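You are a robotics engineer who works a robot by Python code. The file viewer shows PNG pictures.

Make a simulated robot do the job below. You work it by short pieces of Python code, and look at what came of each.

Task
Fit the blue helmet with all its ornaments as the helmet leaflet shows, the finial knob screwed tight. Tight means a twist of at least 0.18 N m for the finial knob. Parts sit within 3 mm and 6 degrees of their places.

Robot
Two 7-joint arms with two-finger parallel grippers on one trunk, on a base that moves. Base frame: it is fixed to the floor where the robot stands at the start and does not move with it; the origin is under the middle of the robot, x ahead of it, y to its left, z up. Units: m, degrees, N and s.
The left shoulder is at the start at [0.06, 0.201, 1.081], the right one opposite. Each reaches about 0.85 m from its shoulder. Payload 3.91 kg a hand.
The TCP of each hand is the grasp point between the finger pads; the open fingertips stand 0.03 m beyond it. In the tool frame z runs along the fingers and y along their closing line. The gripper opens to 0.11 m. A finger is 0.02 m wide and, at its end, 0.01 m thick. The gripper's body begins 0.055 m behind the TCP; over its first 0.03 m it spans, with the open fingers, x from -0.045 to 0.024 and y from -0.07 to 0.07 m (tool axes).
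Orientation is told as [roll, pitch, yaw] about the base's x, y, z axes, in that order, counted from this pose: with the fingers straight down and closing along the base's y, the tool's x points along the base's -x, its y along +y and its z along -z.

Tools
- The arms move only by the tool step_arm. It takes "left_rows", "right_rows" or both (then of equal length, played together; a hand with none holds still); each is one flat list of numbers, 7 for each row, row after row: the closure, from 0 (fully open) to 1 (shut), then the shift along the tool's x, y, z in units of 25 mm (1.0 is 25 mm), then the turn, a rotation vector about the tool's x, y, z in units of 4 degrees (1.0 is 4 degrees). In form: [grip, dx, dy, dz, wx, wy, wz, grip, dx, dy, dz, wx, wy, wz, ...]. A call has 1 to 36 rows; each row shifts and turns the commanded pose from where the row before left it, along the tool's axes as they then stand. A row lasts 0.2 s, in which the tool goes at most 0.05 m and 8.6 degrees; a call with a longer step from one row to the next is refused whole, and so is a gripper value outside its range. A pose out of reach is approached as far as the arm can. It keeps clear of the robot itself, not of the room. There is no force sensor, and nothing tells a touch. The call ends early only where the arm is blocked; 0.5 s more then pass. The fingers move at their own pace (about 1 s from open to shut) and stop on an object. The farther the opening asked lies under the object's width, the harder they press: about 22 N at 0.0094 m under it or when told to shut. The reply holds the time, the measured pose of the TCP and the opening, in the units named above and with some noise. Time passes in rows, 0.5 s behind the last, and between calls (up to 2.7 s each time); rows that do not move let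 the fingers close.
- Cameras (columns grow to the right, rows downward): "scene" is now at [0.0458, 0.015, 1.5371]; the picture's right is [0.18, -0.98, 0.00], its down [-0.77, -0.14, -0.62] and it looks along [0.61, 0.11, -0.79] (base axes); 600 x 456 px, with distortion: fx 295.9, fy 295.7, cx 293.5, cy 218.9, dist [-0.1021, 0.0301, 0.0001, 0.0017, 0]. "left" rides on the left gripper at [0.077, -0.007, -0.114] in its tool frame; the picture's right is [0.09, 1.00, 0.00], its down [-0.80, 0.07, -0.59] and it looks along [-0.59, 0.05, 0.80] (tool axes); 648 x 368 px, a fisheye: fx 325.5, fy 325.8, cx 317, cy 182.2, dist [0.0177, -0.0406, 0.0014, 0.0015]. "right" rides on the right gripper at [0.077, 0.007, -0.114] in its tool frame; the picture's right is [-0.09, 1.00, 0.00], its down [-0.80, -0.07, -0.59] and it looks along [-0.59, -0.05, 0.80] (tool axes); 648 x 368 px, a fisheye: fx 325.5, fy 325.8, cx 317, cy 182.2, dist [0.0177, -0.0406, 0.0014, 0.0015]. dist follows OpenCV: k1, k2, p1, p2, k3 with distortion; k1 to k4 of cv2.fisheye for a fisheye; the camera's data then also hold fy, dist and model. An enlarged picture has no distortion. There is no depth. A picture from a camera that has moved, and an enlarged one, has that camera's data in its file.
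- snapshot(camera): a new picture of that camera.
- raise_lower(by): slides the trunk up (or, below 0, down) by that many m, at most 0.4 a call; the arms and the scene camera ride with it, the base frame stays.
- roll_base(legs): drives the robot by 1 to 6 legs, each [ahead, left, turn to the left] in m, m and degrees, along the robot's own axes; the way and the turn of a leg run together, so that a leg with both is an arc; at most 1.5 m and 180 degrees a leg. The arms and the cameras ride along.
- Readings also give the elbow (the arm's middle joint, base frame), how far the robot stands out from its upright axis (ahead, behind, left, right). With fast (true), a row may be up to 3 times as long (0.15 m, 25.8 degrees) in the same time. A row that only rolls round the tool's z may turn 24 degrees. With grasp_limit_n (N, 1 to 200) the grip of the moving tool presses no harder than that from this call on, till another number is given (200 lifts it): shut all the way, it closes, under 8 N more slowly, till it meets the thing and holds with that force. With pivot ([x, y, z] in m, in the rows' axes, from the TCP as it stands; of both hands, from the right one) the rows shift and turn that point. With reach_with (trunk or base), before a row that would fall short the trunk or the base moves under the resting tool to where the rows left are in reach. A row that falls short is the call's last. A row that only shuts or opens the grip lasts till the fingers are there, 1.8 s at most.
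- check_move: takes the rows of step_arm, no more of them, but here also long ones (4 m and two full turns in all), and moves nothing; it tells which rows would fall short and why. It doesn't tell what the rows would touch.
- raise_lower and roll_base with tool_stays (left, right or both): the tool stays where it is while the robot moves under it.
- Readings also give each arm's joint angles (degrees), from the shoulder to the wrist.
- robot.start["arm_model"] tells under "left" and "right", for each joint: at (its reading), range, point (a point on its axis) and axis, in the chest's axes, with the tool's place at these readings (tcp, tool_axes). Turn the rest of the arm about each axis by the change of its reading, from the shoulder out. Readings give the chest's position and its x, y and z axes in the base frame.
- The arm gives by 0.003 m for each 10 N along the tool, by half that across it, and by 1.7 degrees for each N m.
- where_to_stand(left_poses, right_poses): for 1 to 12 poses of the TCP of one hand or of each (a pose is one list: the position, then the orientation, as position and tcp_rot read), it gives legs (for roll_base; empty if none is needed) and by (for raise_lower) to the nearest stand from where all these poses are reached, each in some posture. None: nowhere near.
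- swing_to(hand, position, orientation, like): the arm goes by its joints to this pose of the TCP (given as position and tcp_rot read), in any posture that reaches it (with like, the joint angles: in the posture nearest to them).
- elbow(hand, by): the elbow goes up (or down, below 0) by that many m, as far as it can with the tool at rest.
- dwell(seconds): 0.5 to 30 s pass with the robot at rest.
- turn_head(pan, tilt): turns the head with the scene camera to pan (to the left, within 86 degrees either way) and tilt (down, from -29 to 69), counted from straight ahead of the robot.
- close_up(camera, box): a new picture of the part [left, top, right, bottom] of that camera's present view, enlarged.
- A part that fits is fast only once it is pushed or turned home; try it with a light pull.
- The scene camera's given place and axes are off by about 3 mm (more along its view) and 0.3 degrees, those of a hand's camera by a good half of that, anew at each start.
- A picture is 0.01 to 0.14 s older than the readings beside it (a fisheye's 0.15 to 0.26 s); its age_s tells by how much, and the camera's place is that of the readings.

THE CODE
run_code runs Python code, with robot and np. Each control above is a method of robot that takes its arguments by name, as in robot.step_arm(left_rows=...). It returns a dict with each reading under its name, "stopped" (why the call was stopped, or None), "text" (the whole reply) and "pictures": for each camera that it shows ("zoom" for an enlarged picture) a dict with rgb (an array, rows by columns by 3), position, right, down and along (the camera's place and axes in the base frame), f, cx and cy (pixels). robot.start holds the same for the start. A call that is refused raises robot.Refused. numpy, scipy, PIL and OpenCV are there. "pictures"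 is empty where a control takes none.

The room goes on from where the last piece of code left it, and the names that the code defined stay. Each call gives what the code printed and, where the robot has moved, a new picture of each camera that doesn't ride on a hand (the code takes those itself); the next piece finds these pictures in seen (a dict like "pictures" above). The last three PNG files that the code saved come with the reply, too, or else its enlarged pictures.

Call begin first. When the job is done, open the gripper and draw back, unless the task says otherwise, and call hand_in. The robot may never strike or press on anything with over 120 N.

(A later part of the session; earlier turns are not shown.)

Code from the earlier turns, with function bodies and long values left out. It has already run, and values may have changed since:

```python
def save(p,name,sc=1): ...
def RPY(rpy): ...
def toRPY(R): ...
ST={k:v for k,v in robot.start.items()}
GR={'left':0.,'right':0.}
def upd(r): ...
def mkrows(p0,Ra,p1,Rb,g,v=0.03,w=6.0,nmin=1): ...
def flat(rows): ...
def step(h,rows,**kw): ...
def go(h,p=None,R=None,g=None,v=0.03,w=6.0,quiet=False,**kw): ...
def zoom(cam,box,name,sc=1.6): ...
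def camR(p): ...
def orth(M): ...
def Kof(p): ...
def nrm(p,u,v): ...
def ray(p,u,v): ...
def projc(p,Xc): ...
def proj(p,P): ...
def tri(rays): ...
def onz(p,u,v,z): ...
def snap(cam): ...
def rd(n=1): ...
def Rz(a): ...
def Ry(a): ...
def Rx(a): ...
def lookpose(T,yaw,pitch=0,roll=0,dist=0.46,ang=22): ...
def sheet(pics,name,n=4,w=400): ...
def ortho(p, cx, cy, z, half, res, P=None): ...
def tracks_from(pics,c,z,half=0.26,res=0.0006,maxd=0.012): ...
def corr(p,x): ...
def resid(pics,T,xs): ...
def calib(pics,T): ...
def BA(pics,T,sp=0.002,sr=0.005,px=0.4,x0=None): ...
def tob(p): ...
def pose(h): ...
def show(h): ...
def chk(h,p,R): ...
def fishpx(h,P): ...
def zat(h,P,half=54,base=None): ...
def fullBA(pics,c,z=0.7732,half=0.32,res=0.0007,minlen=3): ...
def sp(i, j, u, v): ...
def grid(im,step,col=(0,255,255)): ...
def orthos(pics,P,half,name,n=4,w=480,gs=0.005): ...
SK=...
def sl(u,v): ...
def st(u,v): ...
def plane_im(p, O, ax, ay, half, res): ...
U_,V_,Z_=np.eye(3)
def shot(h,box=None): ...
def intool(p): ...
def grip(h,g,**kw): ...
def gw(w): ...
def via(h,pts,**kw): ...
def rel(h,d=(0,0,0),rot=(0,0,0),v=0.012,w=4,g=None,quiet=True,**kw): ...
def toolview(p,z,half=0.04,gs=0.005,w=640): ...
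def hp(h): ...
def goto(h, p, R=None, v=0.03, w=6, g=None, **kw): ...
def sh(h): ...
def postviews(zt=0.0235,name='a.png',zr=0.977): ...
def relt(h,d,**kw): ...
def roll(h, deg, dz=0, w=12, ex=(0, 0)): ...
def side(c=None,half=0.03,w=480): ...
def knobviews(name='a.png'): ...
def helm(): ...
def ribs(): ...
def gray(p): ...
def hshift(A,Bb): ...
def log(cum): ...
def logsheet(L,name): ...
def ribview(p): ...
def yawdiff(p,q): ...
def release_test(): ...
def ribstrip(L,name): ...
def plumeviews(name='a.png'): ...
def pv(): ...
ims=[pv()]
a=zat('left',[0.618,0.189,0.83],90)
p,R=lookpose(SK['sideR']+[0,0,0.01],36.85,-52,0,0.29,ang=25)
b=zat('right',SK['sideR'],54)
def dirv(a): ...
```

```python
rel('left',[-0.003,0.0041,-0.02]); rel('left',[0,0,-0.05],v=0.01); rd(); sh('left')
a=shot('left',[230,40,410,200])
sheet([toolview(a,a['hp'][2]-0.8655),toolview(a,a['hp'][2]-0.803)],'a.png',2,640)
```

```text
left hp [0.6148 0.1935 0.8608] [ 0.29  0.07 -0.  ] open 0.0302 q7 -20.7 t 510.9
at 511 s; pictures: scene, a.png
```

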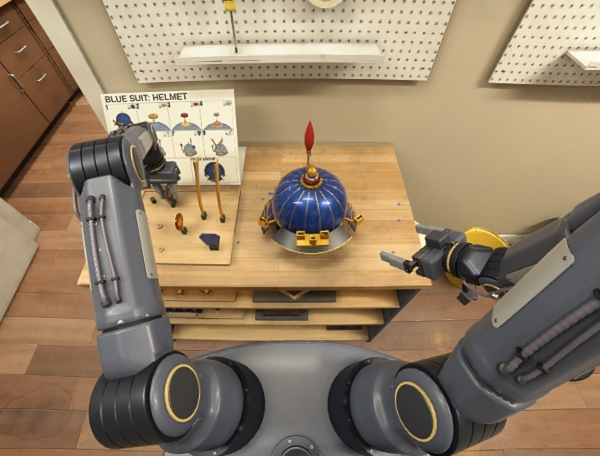

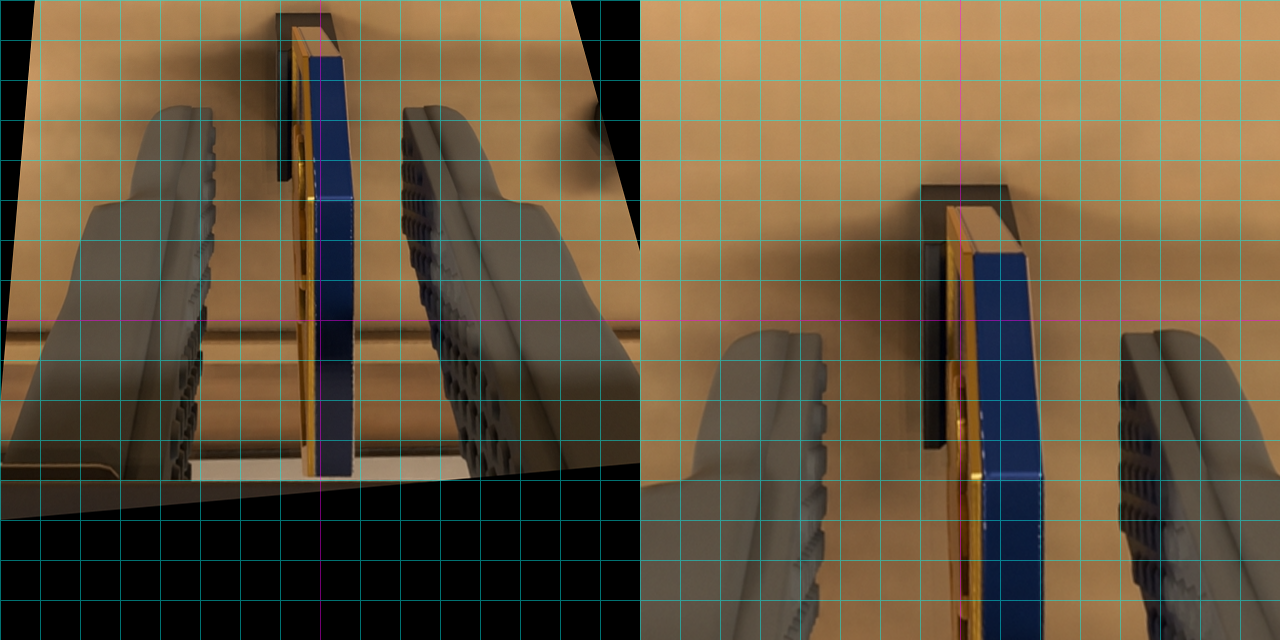

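```python
relt('left',[-0.0025,0.0012,0.001]); grip('left',1.0); rd(); sh('left')
a0=shot('left',[230,20,410,200])
rel('left',[0,0,0.028],v=0.004); rd(); sh('left')
a1=shot('left',[230,20,410,200])
sheet([toolview(a0,0.057),toolview(a1,0.075)],'a.png',2,640)
```

```text
left hp [0.6174 0.1933 0.8573] [ 0.22  0.2  -0.14] open 0.0043 q7 -20.7 t 512.8
left hp [0.6176 0.1946 0.8862] [ 0.33  0.12 -0.02] open 0.0043 q7 -20.5 t 515.0
at 515 s; pictures: scene, a.png
```

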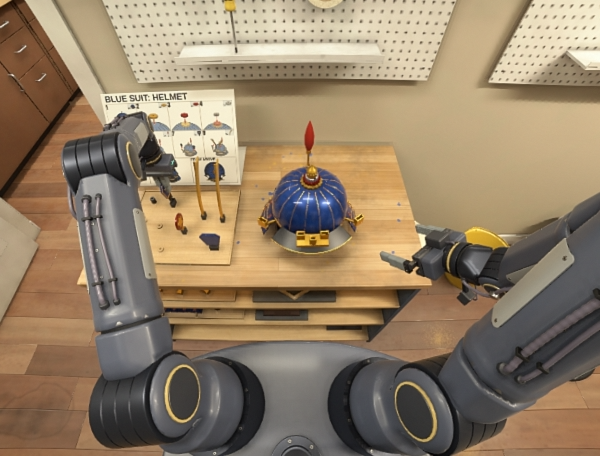

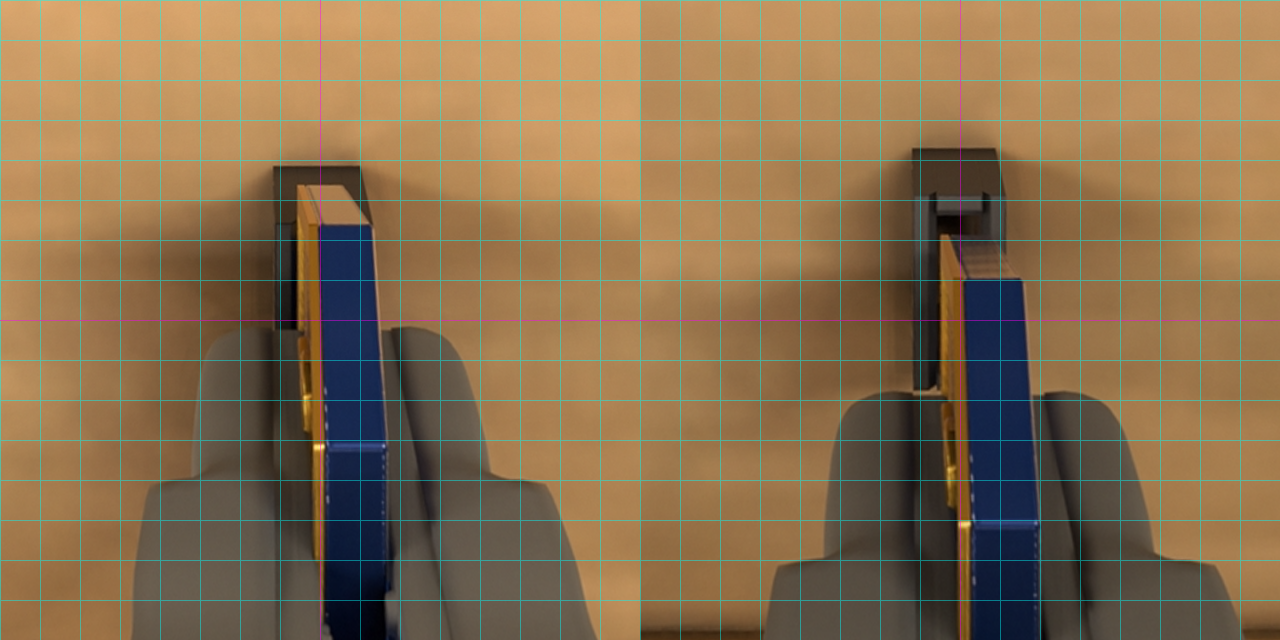

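```python
yR=-53.15
S=SK['sideR']
ok=via('left',[([0.60,0.19,1.07],[0,0,0]),([0.43,-0.02,1.10],[0,0,-20]),([0.42,-0.30,1.10],[0,0,yR]),([S[0],S[1],1.06],[0,0,yR])],v=0.03)
rd(); goto('left',[S[0],S[1],0.987],[0,0,yR],v=0.012); rd(); sh('left')
def sockviews(S,rdir,name='a.png',second='right',half=0.032,zup=0.0):
    a=zat('left',S,54); b=zat(second,S+[0,0,0.005],54 if second!='scene' else 50)
    zt=float((a['hR'].T@(S-a['hp']))[2])
    sheet([toolview(a,zt,0.02,0.002),grid(plane_im(b,S+[0,0,zup],dirv(rdir),Z_,half,2*half/640),0.005/(2*half/640))],name,2,640)
    print('socket in tool',a['hR'].T@(S-a['hp']))
    return a,b
a,b=sockviews(S,yR,half=0.04,zup=0.02)
```

```text
left pos [0.6018 0.1916 1.0711] rpy [-0.1  0.1 -0.1] open 0.0043 q [1.4, 46.5, -26.4, 43.5, 0.1, 86.4, -19.4] t 517.0
left pos [ 0.4309 -0.0218  1.0995] rpy [  0.1  -0.4 -19.9] open 0.0043 q [-34.0, 17.2, -23.2, 97.4, -13.8, 70.9, -3.7] t 519.6
left pos [ 0.4194 -0.3012  1.0984] rpy [  0.1   0.1 -53. ] open 0.0043 q [-49.8, 43.0, -7.6, 74.1, -9.6, 77.3, -6.2] t 522.7
left pos [ 0.4897 -0.3637  1.0599] rpy [ -0.2   0.  -53. ] open 0.0043 q [-46.3, 61.9, -6.6, 49.1, -8.7, 82.9, -8.6] t 524.0
left hp [ 0.4906 -0.3661  0.9885] [ -0.2    0.08 -53.44] open 0.0043 q7 -8.5 t 526.7
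socket in tool [ 0.0015 -0.0005  0.0897]
at 527 s; pictures: scene, a.png
```

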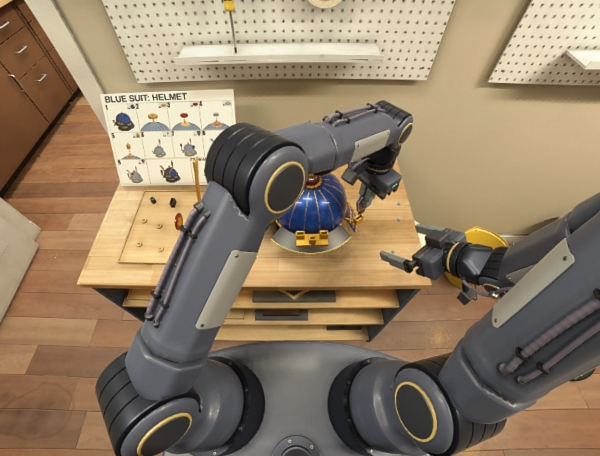

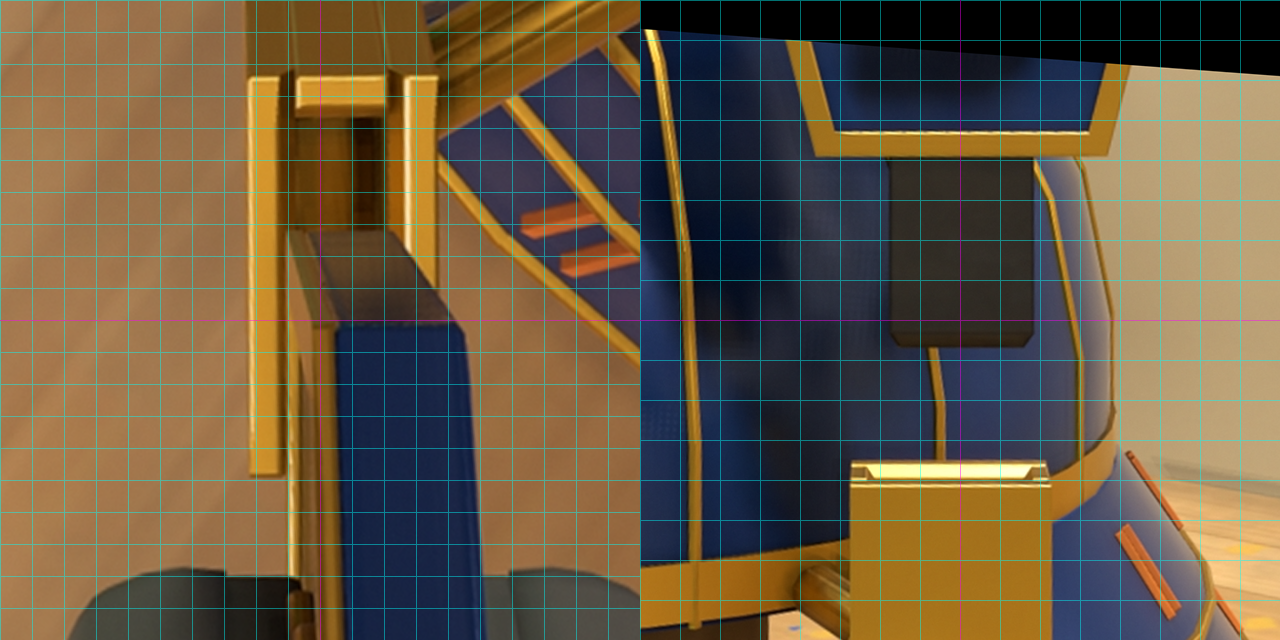

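```python
relt('left',[0.0014,0.0013,0.013],v=0.005); rd(); sh('left')
a,b=sockviews(S,yR,half=0.02,zup=0.0)
```

```text
left hp [ 0.4894 -0.3649  0.9749] [ -0.14   0.15 -53.65] open 0.0043 q7 -8.5 t 528.1
socket in tool [-0.0003 -0.0003  0.0761]
at 528 s; pictures: scene, a.png
```

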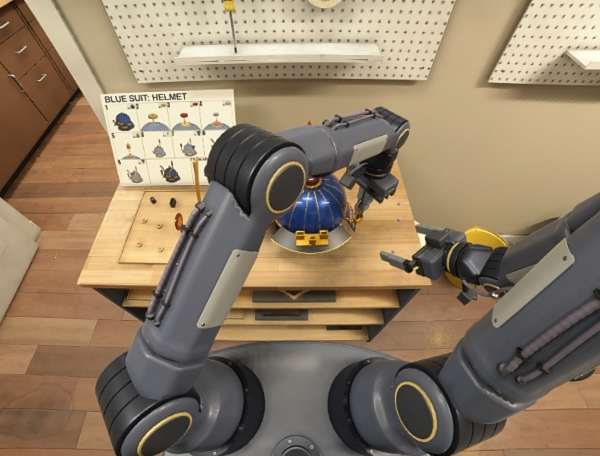

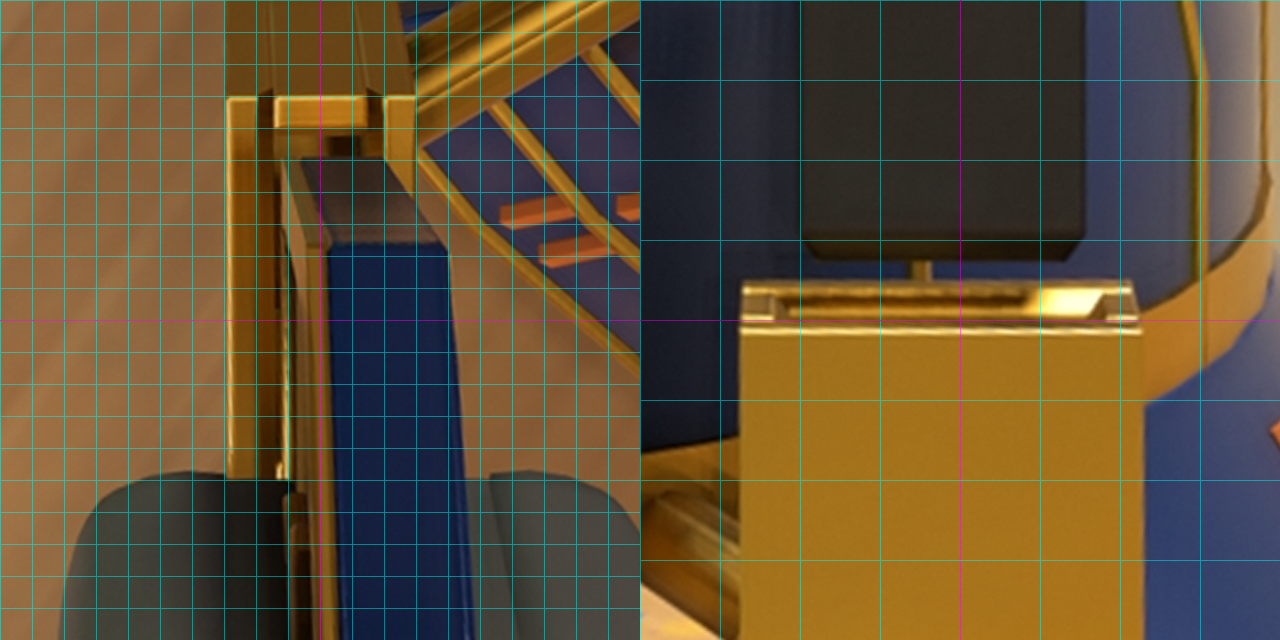

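```python
def strip(S,rdir,cam='right',hx=0.02,hz=0.03,zup=0.005,res=0.0001):
    b=zat(cam,S+[0,0,zup],54 if cam!='scene' else 50)
    n=int(round(2*hz/res)); im=grid(plane_im(b,S+[0,0,zup],dirv(rdir),Z_,hz,res),0.005/res)
    k=int(round(hx/res)); return im[:,n//2-k:n//2+k]
ims=[]
relt('left',[0.0002,0,0.012],v=0.002); rd(); ims.append(strip(S,yR)); sh('left')
relt('left',[0,0,0.010],v=0.002); rd(); ims.append(strip(S,yR)); sh('left')
for i in range(3):
    relt('left',[0,0,0.002],v=0.002); rd(); ims.append(strip(S,yR)); sh('left')
sheet(ims,'a.png',5,400)
```

```text
left hp [ 0.4902 -0.3639  0.9636] [ -0.3    0.08 -53.47] open 0.0043 q7 -8.5 t 530.3
left hp [ 0.4903 -0.3631  0.9538] [ -0.17   0.11 -53.44] open 0.0043 q7 -8.4 t 532.3
left hp [ 0.4893 -0.3629  0.9513] [ -0.18   0.05 -53.46] open 0.0043 q7 -8.4 t 533.4
left hp [ 0.4905 -0.3639  0.9507] [ -0.21   0.1  -53.45] open 0.0043 q7 -8.4 t 534.4
left hp [ 0.4905 -0.3639  0.9506] [ -0.2    0.1  -53.45] open 0.0043 q7 -8.4 t 535.4
at 535 s; pictures: scene, a.png
```

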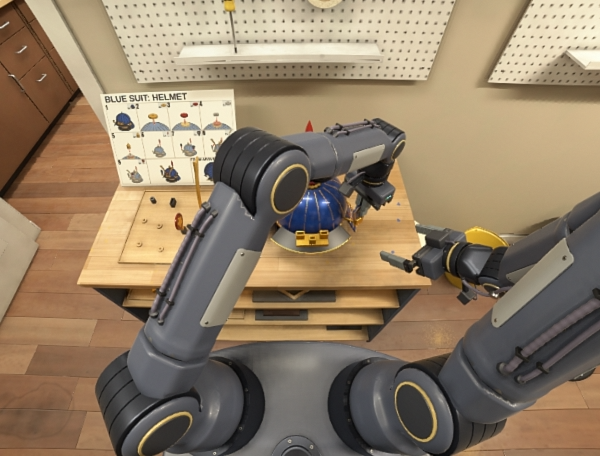

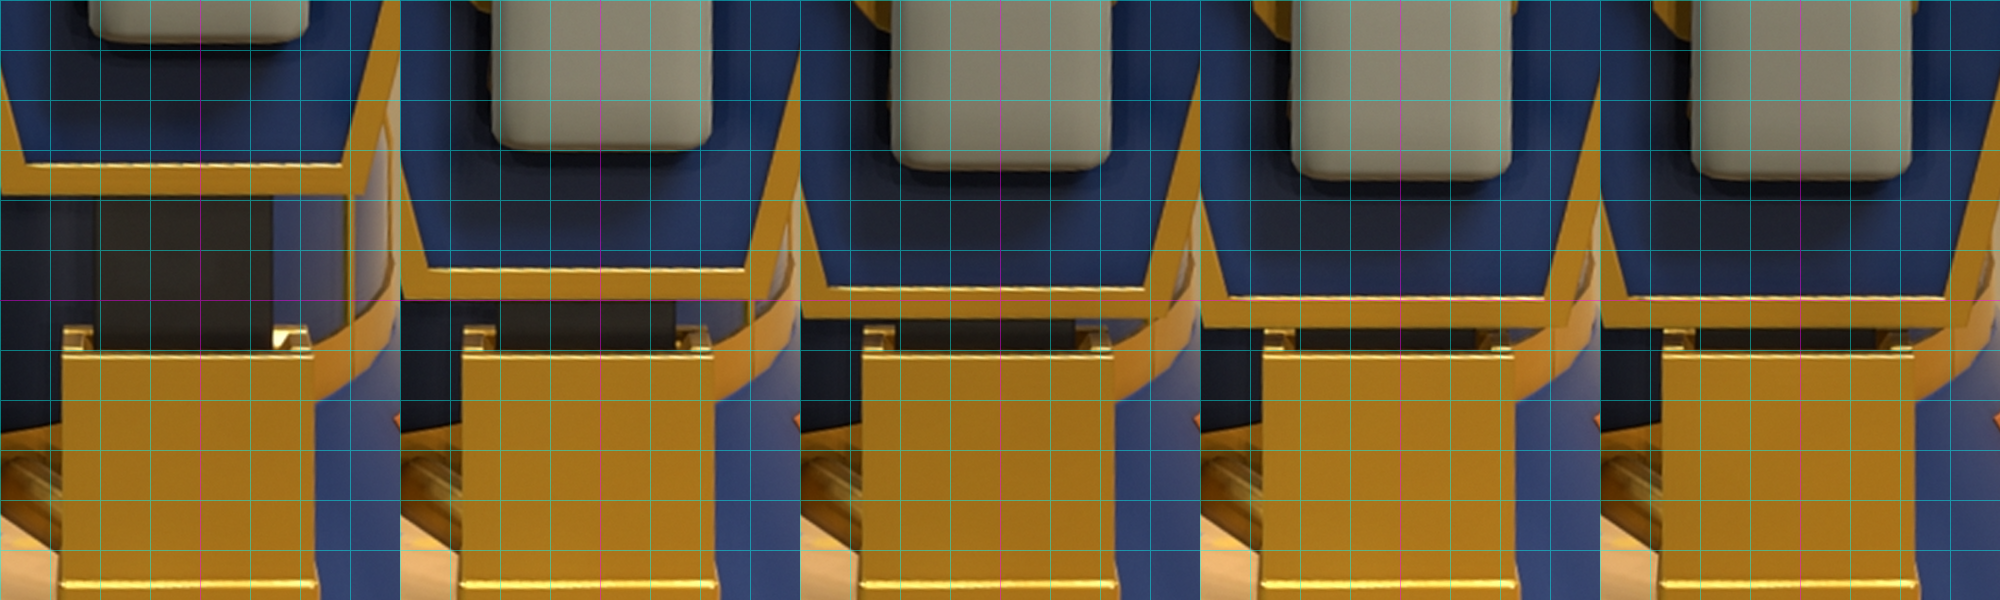

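```python
ims=[]
relt('left',[0,0,0.002],v=0.002); rd(); ims.append(strip(S,yR))
relt('left',[0,0,-0.0065],v=0.002); rd(); ims.append(strip(S,yR))
relt('left',[0,0,0.005],v=0.002); rd(); ims.append(strip(S,yR))
relt('left',[0,0,-0.003],v=0.002); grip('left',gw(0.028)); rd(); ims.append(strip(S,yR))
rel('left',[0,0,0.06],v=0.012); rel('left',[-0.03,0,0.09],v=0.03); rd(); ims.append(strip(S,yR)); sh('left')
sheet(ims,'a.png',5,400)
save(zat('right',S+[0,0,0.03],80),'b.png')
```

```text
left hp [ 0.4597 -0.3632  1.1002] [  0.18  -0.06 -53.49] open 0.0284 q7 -6.6 t 544.7
at 545 s; pictures: scene, a.png, b.png
```

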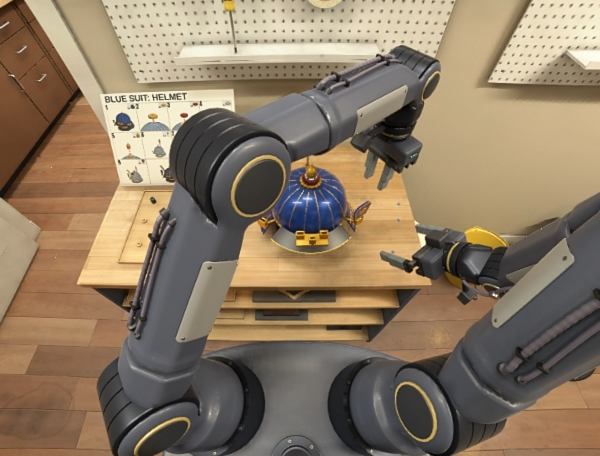

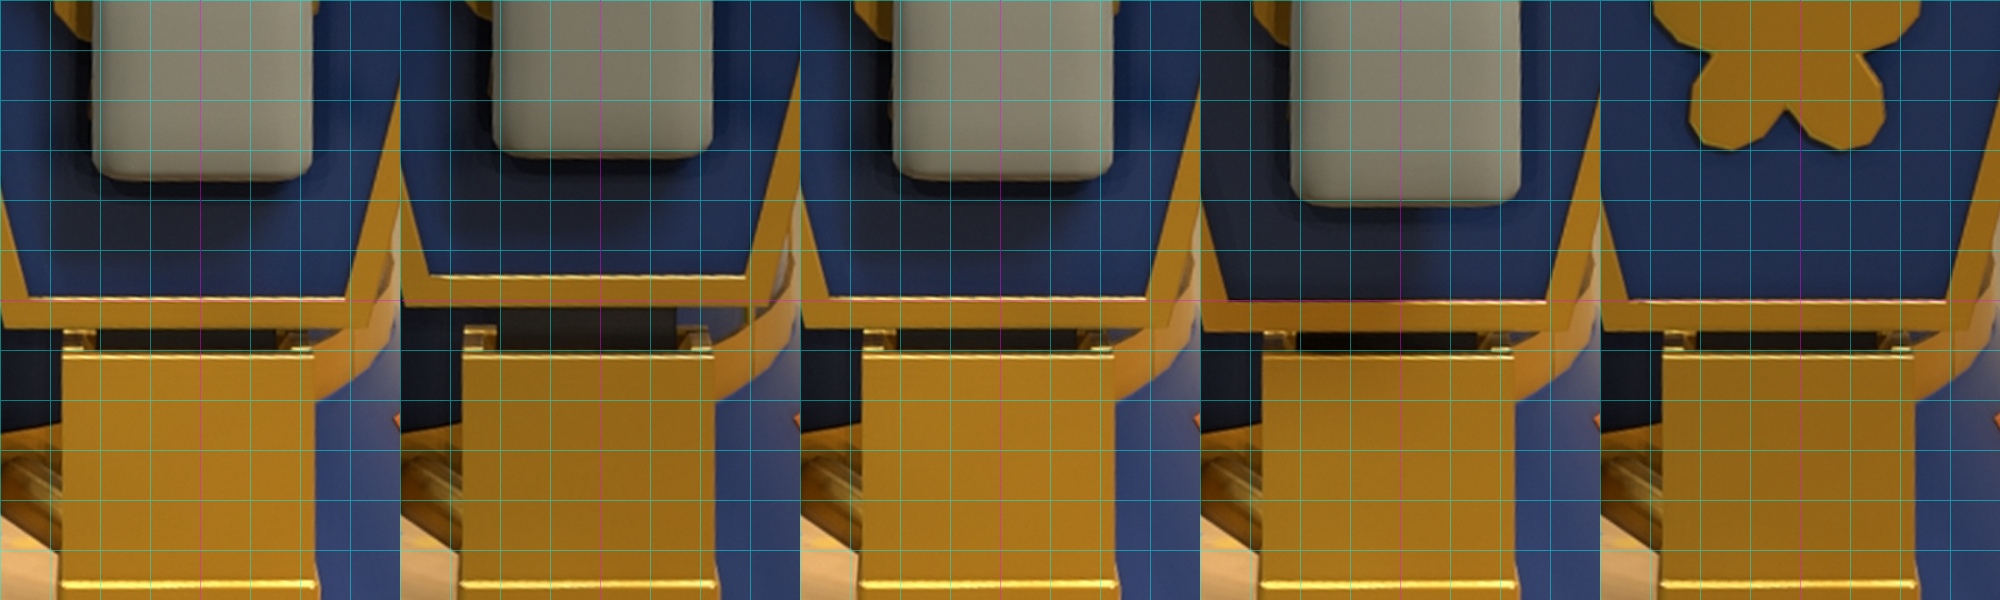

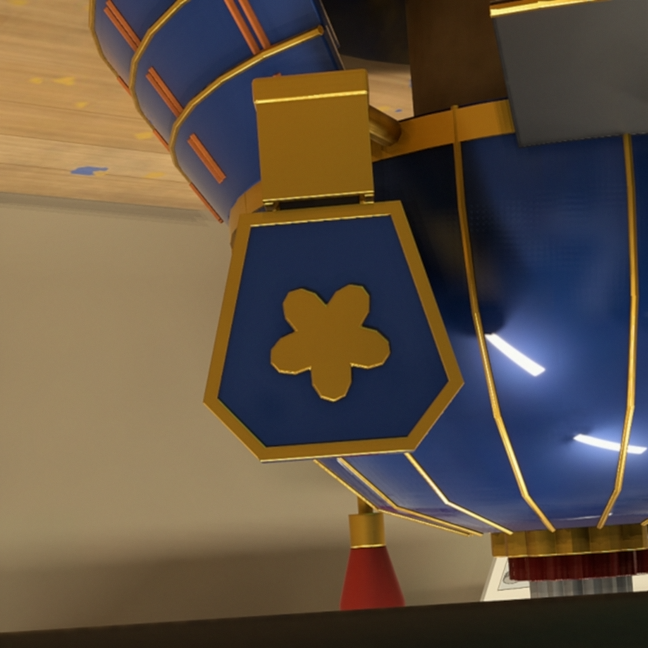

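```python
GR['left']=gw(0.03)
via('left',[([0.42,-0.25,1.11],[0,0,-60]),([0.455,0.035,1.08],[0,0,-90]),([0.455,0.035,0.92],[0,0,-90])],w=6); rd(); sh('left')
a=zat('left',[0.455,0.035,0.83],90)
sheet([toolview(a,a['hp'][2]-0.8655),toolview(a,a['hp'][2]-0.803)],'a.png',2,640)
```

```text
left pos [ 0.4192 -0.25    1.111 ] rpy [ -0.3   0.  -59.8] open 0.0303 q [-46.0, 36.0, -7.0, 80.7, -11.1, 76.6, -16.3] t 546.3
left pos [0.4555 0.032  1.079 ] rpy [  0.1  -0.1 -90.3] open 0.0303 q [-13.5, 18.8, -9.5, 93.8, -18.0, 70.0, -79.5] t 549.4
left pos [0.4564 0.0386 0.919 ] rpy [ -0.1  -0.1 -89.8] open 0.0303 q [-7.6, 33.6, -13.2, 104.4, -18.8, 43.0, -79.6] t 551.1
left hp [0.4557 0.0392 0.9188] [ -0.04  -0.02 -89.83] open 0.0303 q7 -79.5 t 551.6
at 552 s; pictures: scene, a.png
```

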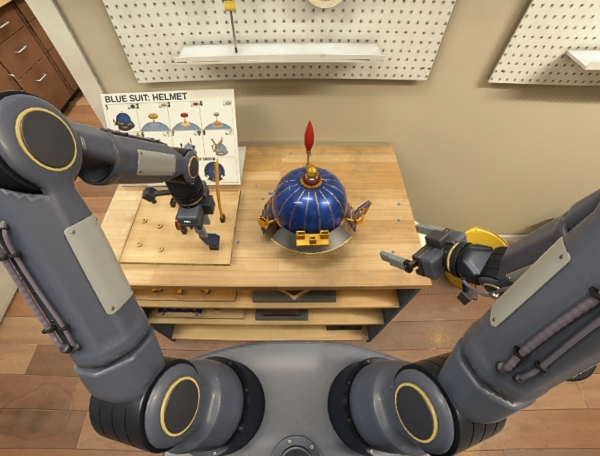

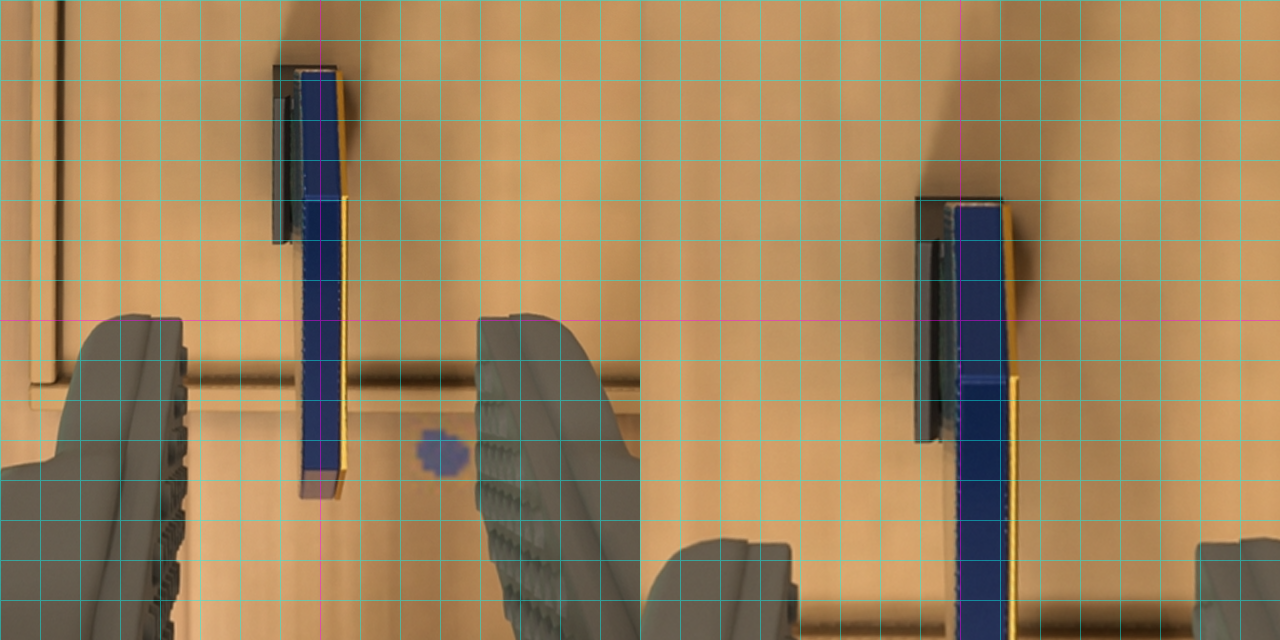

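```python
relt('left',[-0.002,0.00025,0.0603],v=0.01); rd(); a0=shot('left',[230,20,410,200]); sh('left')
grip('left',1.0); rd(); sh('left')
rel('left',[0,0,0.028],v=0.004); rd(); sh('left')
a1=shot('left',[230,20,410,200])
sheet([toolview(a0,0.055),toolview(a1,0.075)],'b.png',2,640)
assert 0.003<ST['left_opening']<0.006
yL=56.85; S=SK['sideL']
ok=via('left',[([0.45,0.035,1.07],[0,0,-90]),([0.44,-0.02,1.08],[0,0,0]),([S[0],S[1],1.06],[0,0,yL])],v=0.03)
rd(); goto('left',[S[0],S[1],0.987],[0,0,yL],v=0.012); rd(); sh('left')
a,b=sockviews(S,yL+180,second='scene',half=0.04,zup=0.02)
```

```text
left hp [0.4545 0.036  0.8602] [ -0.08  -0.11 -89.72] open 0.0303 q7 -78.3 t 553.8
left hp [0.4546 0.037  0.8602] [ -0.05  -0.02 -89.7 ] open 0.0042 q7 -78.3 t 555.2
left hp [0.4558 0.0367 0.8876] [ -0.06  -0.01 -89.81] open 0.0042 q7 -78.5 t 557.4
left pos [0.4502 0.0362 1.0712] rpy [ -0.1   0.  -90.4] open 0.0042 q [-14.4, 18.3, -11.5, 96.0, -17.7, 68.2, -80.0] t 559.3
left pos [ 0.4387 -0.0212  1.0792] rpy [0.  0.1 0.1] open 0.0042 q [-31.5, 19.9, -22.5, 97.5, -13.2, 68.2, 15.3] t 562.8
left pos [ 0.4805 -0.1105  1.0596] rpy [-0.2 -0.1 56.9] open 0.0042 q [-43.9, 35.7, -32.5, 87.1, -1.2, 67.1, 72.9] t 565.7
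left hp [ 0.4818 -0.1101  0.9866] [ 0.05 -0.13 56.86] open 0.0042 q7 71.5 t 568.5
socket in tool [0.0017 0.0002 0.0878]
at 569 s; pictures: scene, b.png, a.png
```

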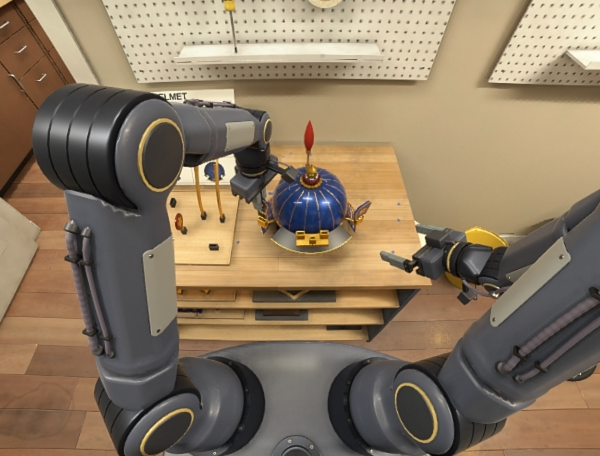

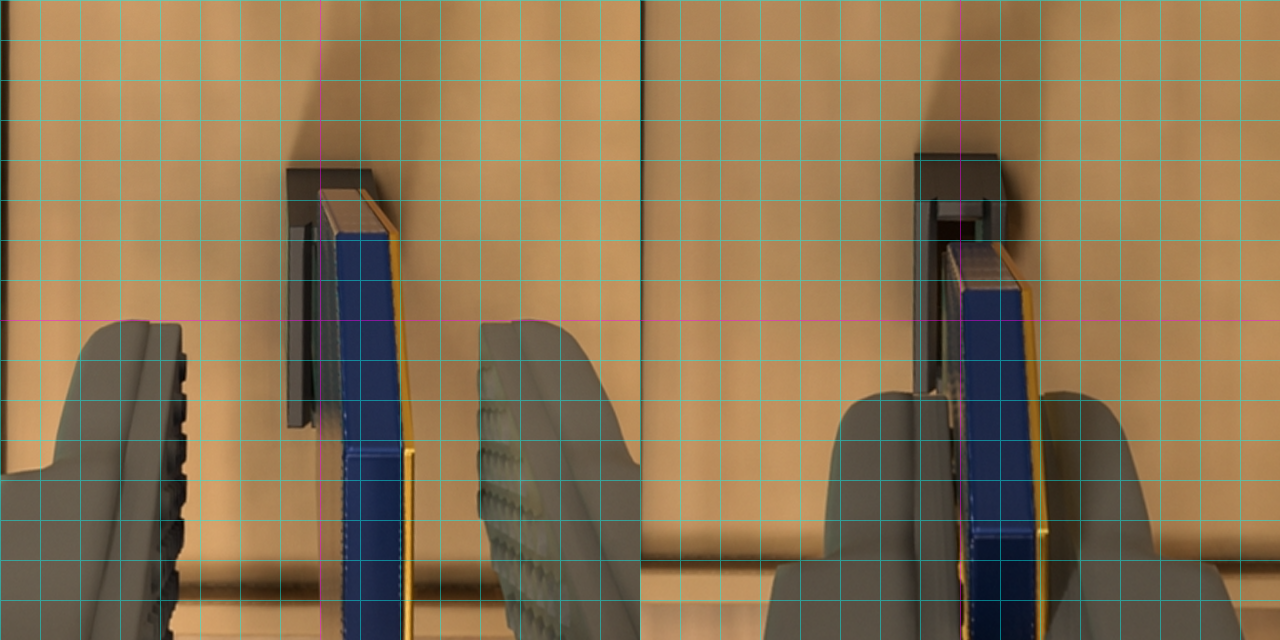

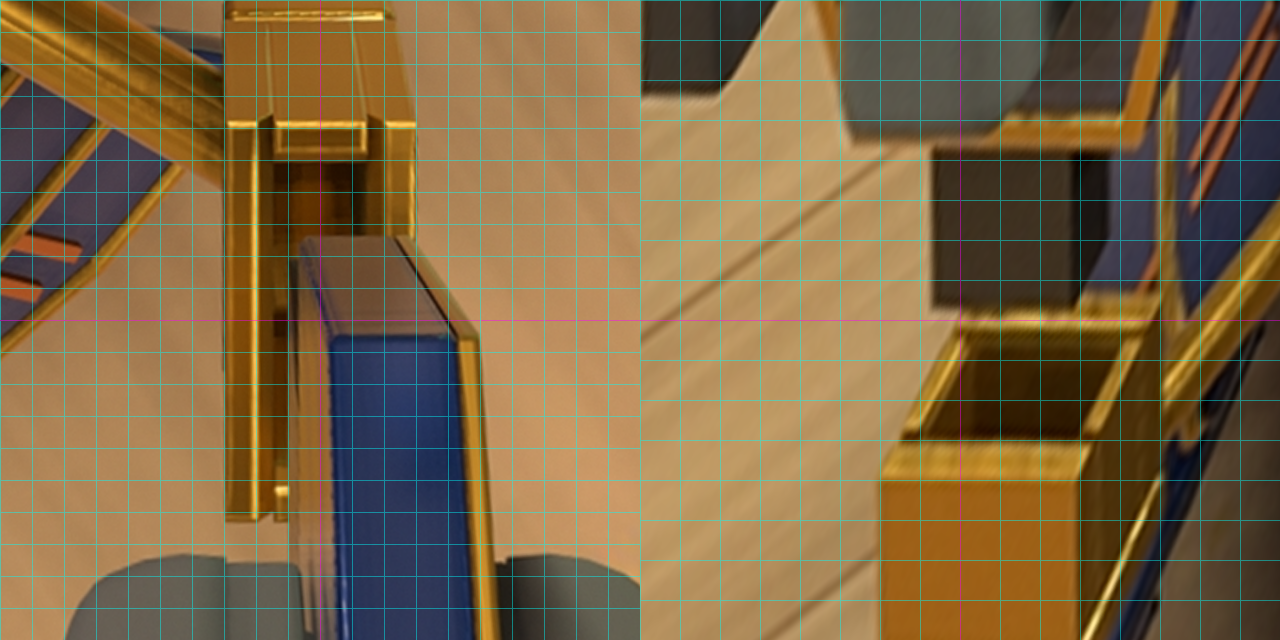

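```python
relt('left',[-0.0002,0,0.0115],v=0.005); rd(); sh('left')
a,b=sockviews(S,yL+180,second='scene',half=0.03,zup=0.0)
```

```text
left hp [ 0.4807 -0.1119  0.9751] [ 0.   -0.18 56.87] open 0.0042 q7 71.3 t 569.9
socket in tool [-0.0003  0.0002  0.0763]
at 570 s; pictures: scene, a.png
```

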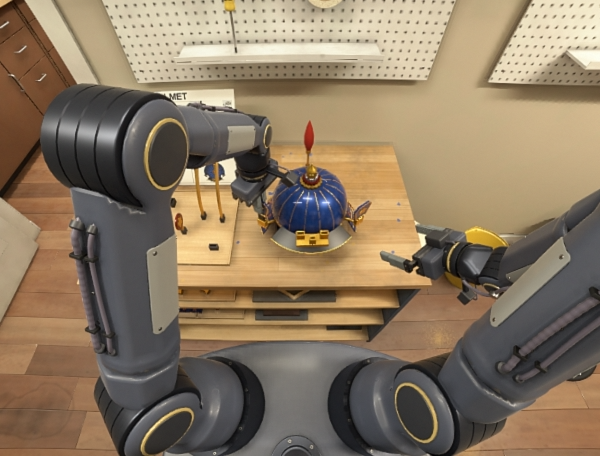

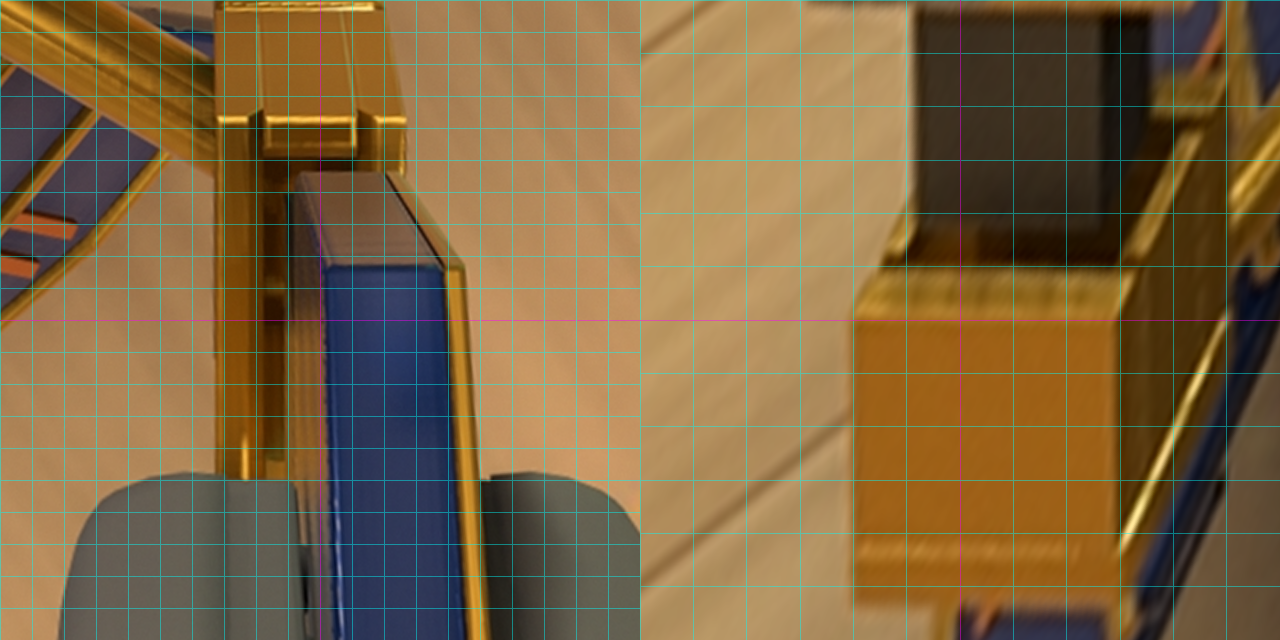

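```python
ims=[]
relt('left',[0,-0.00065,0.001]); relt('left',[0,0,0.011],v=0.002); rd(); ims.append(strip(S,yL+180,'scene',hx=0.03,hz=0.04,res=0.00015)); sh('left')
a,b=sockviews(S,yL+180,'b.png',second='scene',half=0.03,zup=0.0)
sheet(ims,'a.png',5,400)
```

```text
left hp [ 0.4823 -0.1116  0.9641] [-0.03 -0.18 56.77] open 0.0042 q7 71.1 t 572.5
socket in tool [0.0008 0.0015 0.0653]
at 573 s; pictures: scene, b.png, a.png
```

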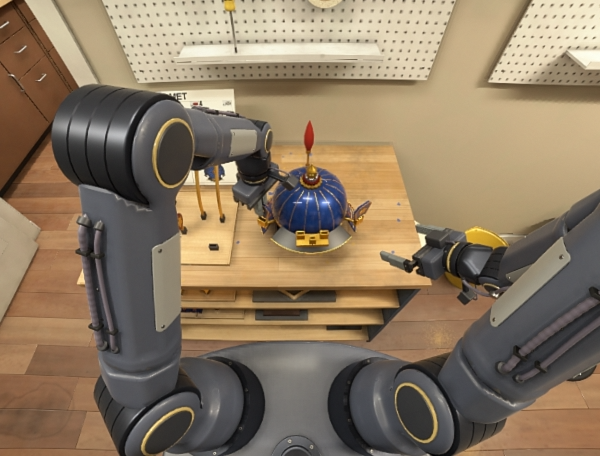

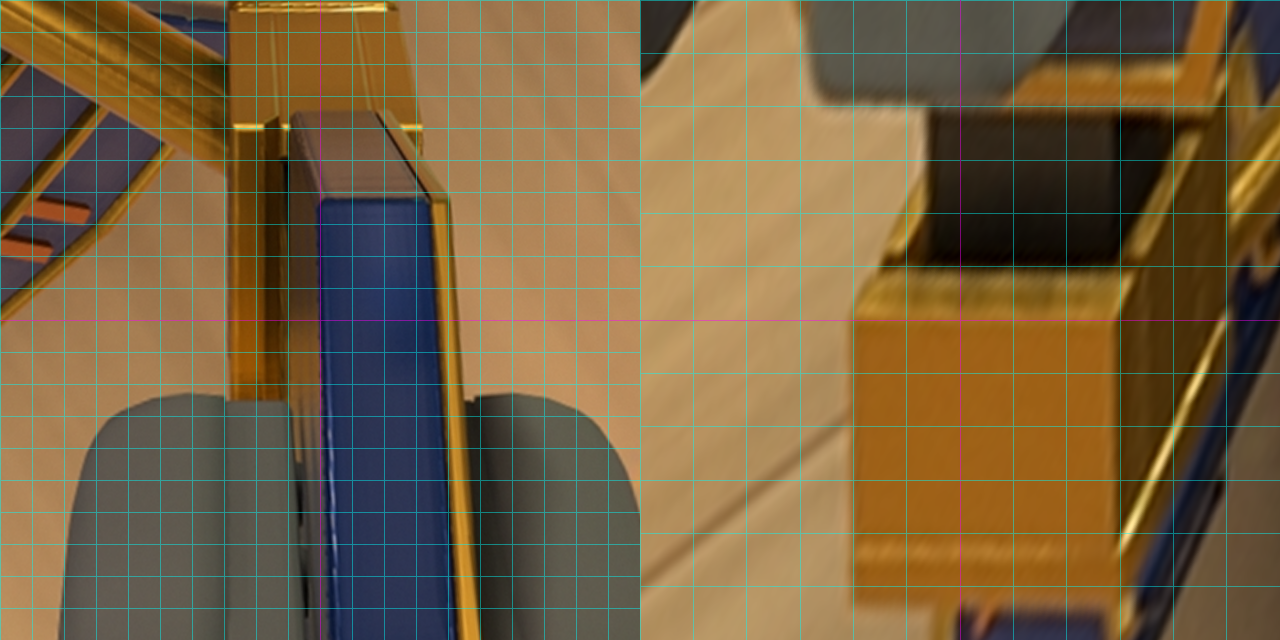

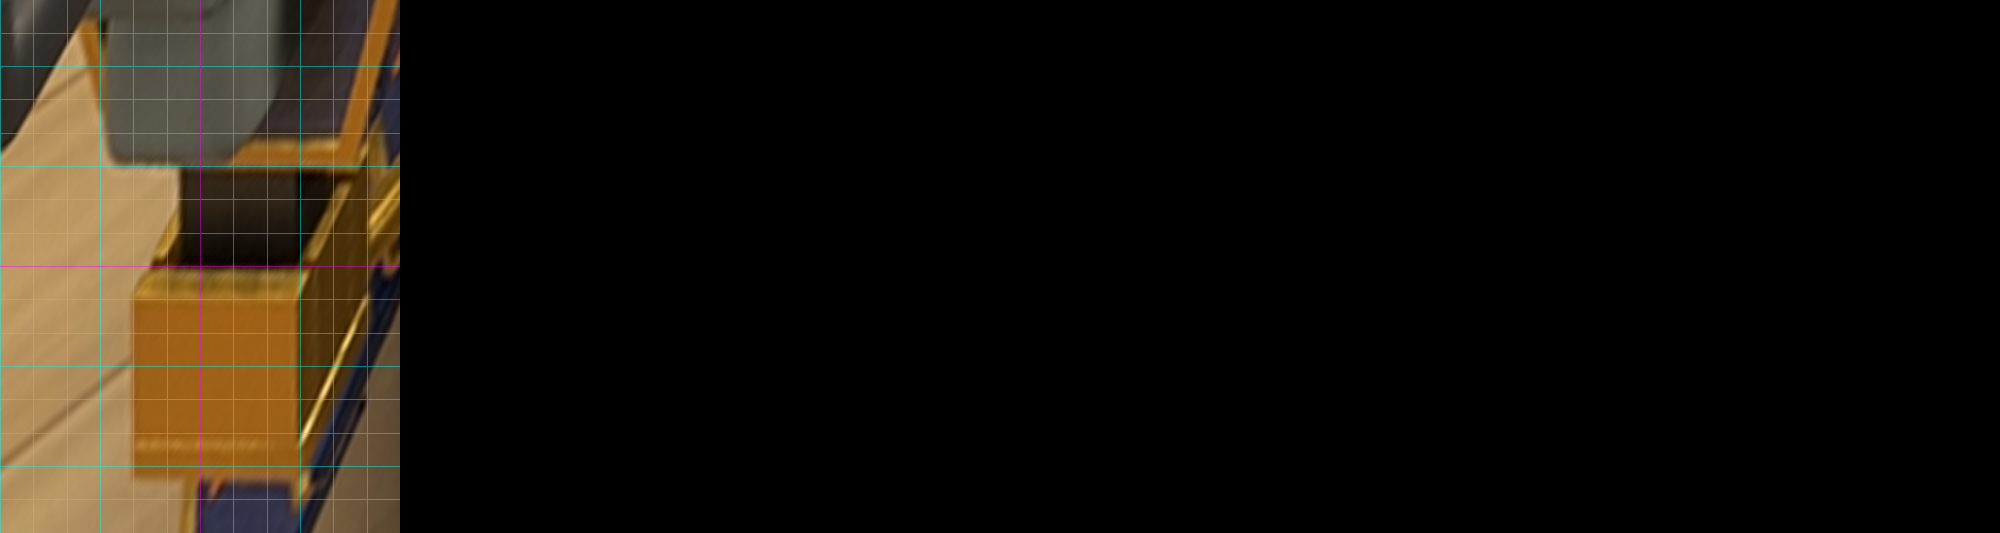

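```python
ims=[]
def stL(): return strip(S,yL+180,'scene',hx=0.03,hz=0.04,res=0.00015)
relt('left',[0,0.0002,0.010],v=0.002); rd(); ims.append(stL()); sh('left')
for i in range(4):
    relt('left',[0,0,0.002],v=0.002); rd(); ims.append(stL()); sh('left')
sheet(ims,'a.png',5,400)
```

```text
left hp [ 0.4825 -0.1114  0.9527] [ 0.   -0.24 56.98] open 0.0042 q7 70.9 t 574.5
left hp [ 0.4817 -0.1108  0.9528] [-0.11 -0.02 56.84] open 0.0042 q7 70.8 t 575.5
left hp [ 0.4823 -0.1105  0.9525] [-0.05 -0.26 56.9 ] open 0.0042 q7 70.9 t 576.4
left hp [ 0.482  -0.1116  0.9525] [-0.01 -0.12 56.9 ] open 0.0042 q7 70.7 t 577.3
left hp [ 0.4821 -0.1118  0.9521] [ 0.05 -0.35 56.83] open 0.0042 q7 70.9 t 578.2
at 578 s; pictures: scene, a.png
```

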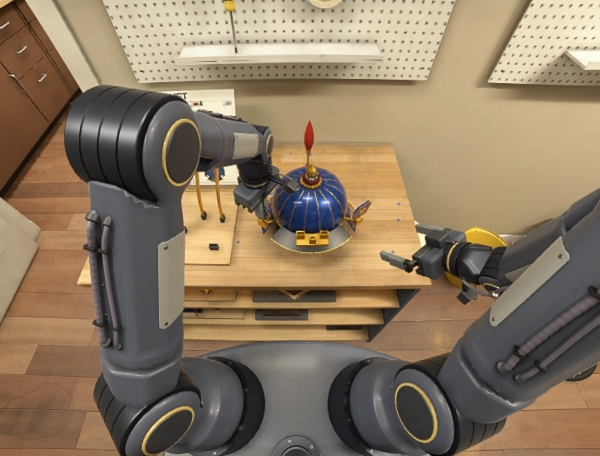

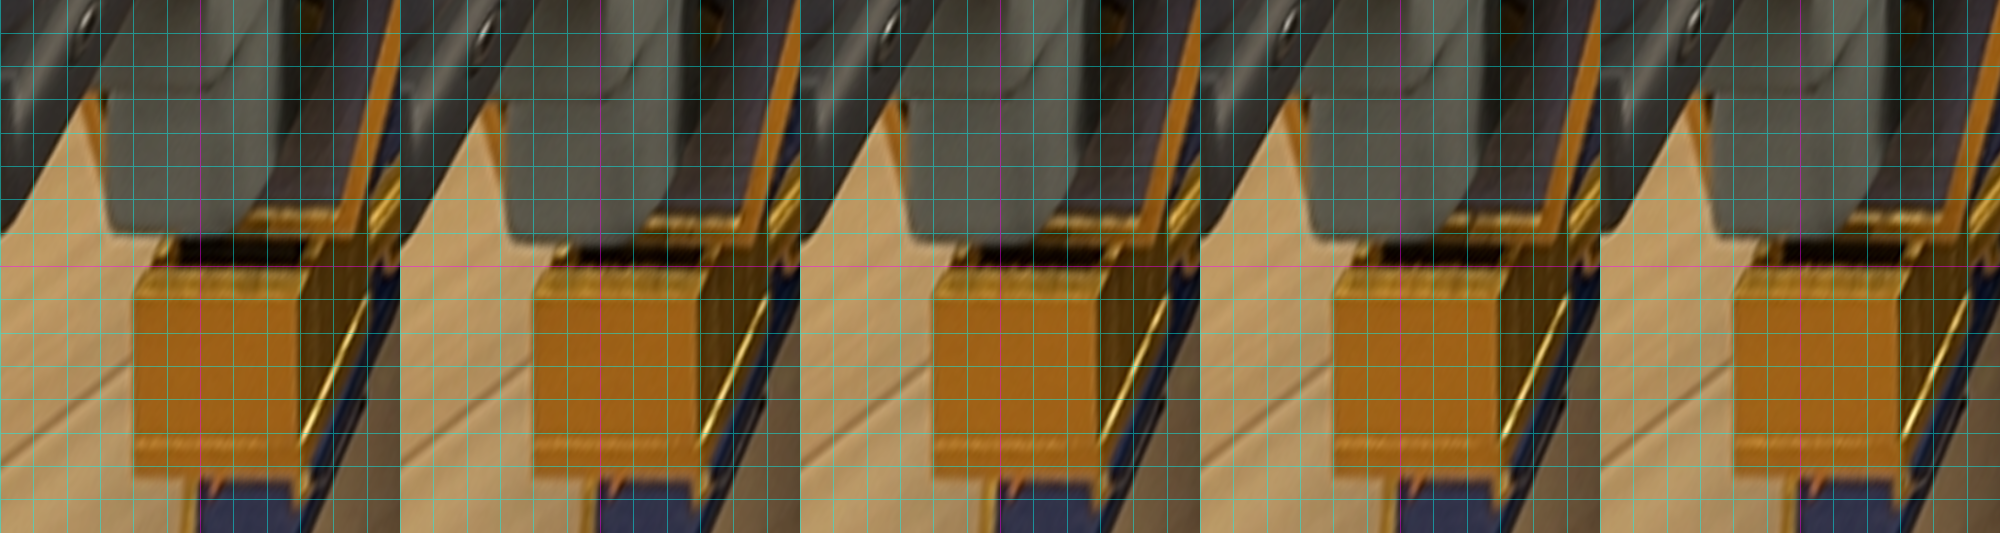

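```python
relt('left',[0,0,-0.006],v=0.002); grip('left',gw(0.028)); rel('left',[0,0,0.06],v=0.012); rd()
chkL=zat('left',S,70)
GR['left']=gw(0.03)
via('left',[([0.48,-0.09,1.09],[0,0,yL]),([0.59,0.026,1.06],[0,0,0]),([0.60,0.026,1.0],[0,0,0])],w=6); rd(); sh('left')
a=shot('left',[230,0,410,200])
for az,pi,di in ((40,-50,0.28),(35,-40,0.28),(30,-35,0.28)):
    p,R=lookpose([0.428,-0.255,0.93],az,pi,0,di,ang=25); print(az,p,chk('right',p,R)['text'][:200])
sheet([toolview(a,a['hp'][2]-0.803,0.07,0.005),toolview(a,a['hp'][2]-0.90,0.07,0.005),toolview(a,a['hp'][2]-0.95,0.07,0.005)],'a.png',3,640)
save(zat('scene',S+[0,0,0.03],50),'b.png')
```

```text
left pos [ 0.4793 -0.0919  1.088 ] rpy [-0.1  0.  56.9] open 0.0305 q [-43.4, 32.1, -32.9, 85.5, -2.8, 71.6, 71.6] t 583.3
left pos [0.5897 0.0294 1.0624] rpy [ 0.2 -0.3 -0.1] open 0.0305 q [-14.5, 42.5, -19.6, 61.6, -7.3, 77.2, 1.2] t 585.8
left pos [0.6001 0.024  0.9984] rpy [ 0.1  0.1 -0.1] open 0.0305 q [-12.1, 48.0, -18.9, 63.4, -6.6, 70.1, 1.4] t 587.0
left hp [0.6004 0.0237 0.9983] [0.26 0.17 0.03] open 0.0305 q7 1.4 t 587.5
40 [ 0.3256 -0.3409  0.9882] every row is in reach
35 [ 0.3285 -0.3247  1.0105] every row is in reach
30 [ 0.3293 -0.312   1.0208] every row is in reach
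at 588 s; pictures: scene, a.png, b.png
```

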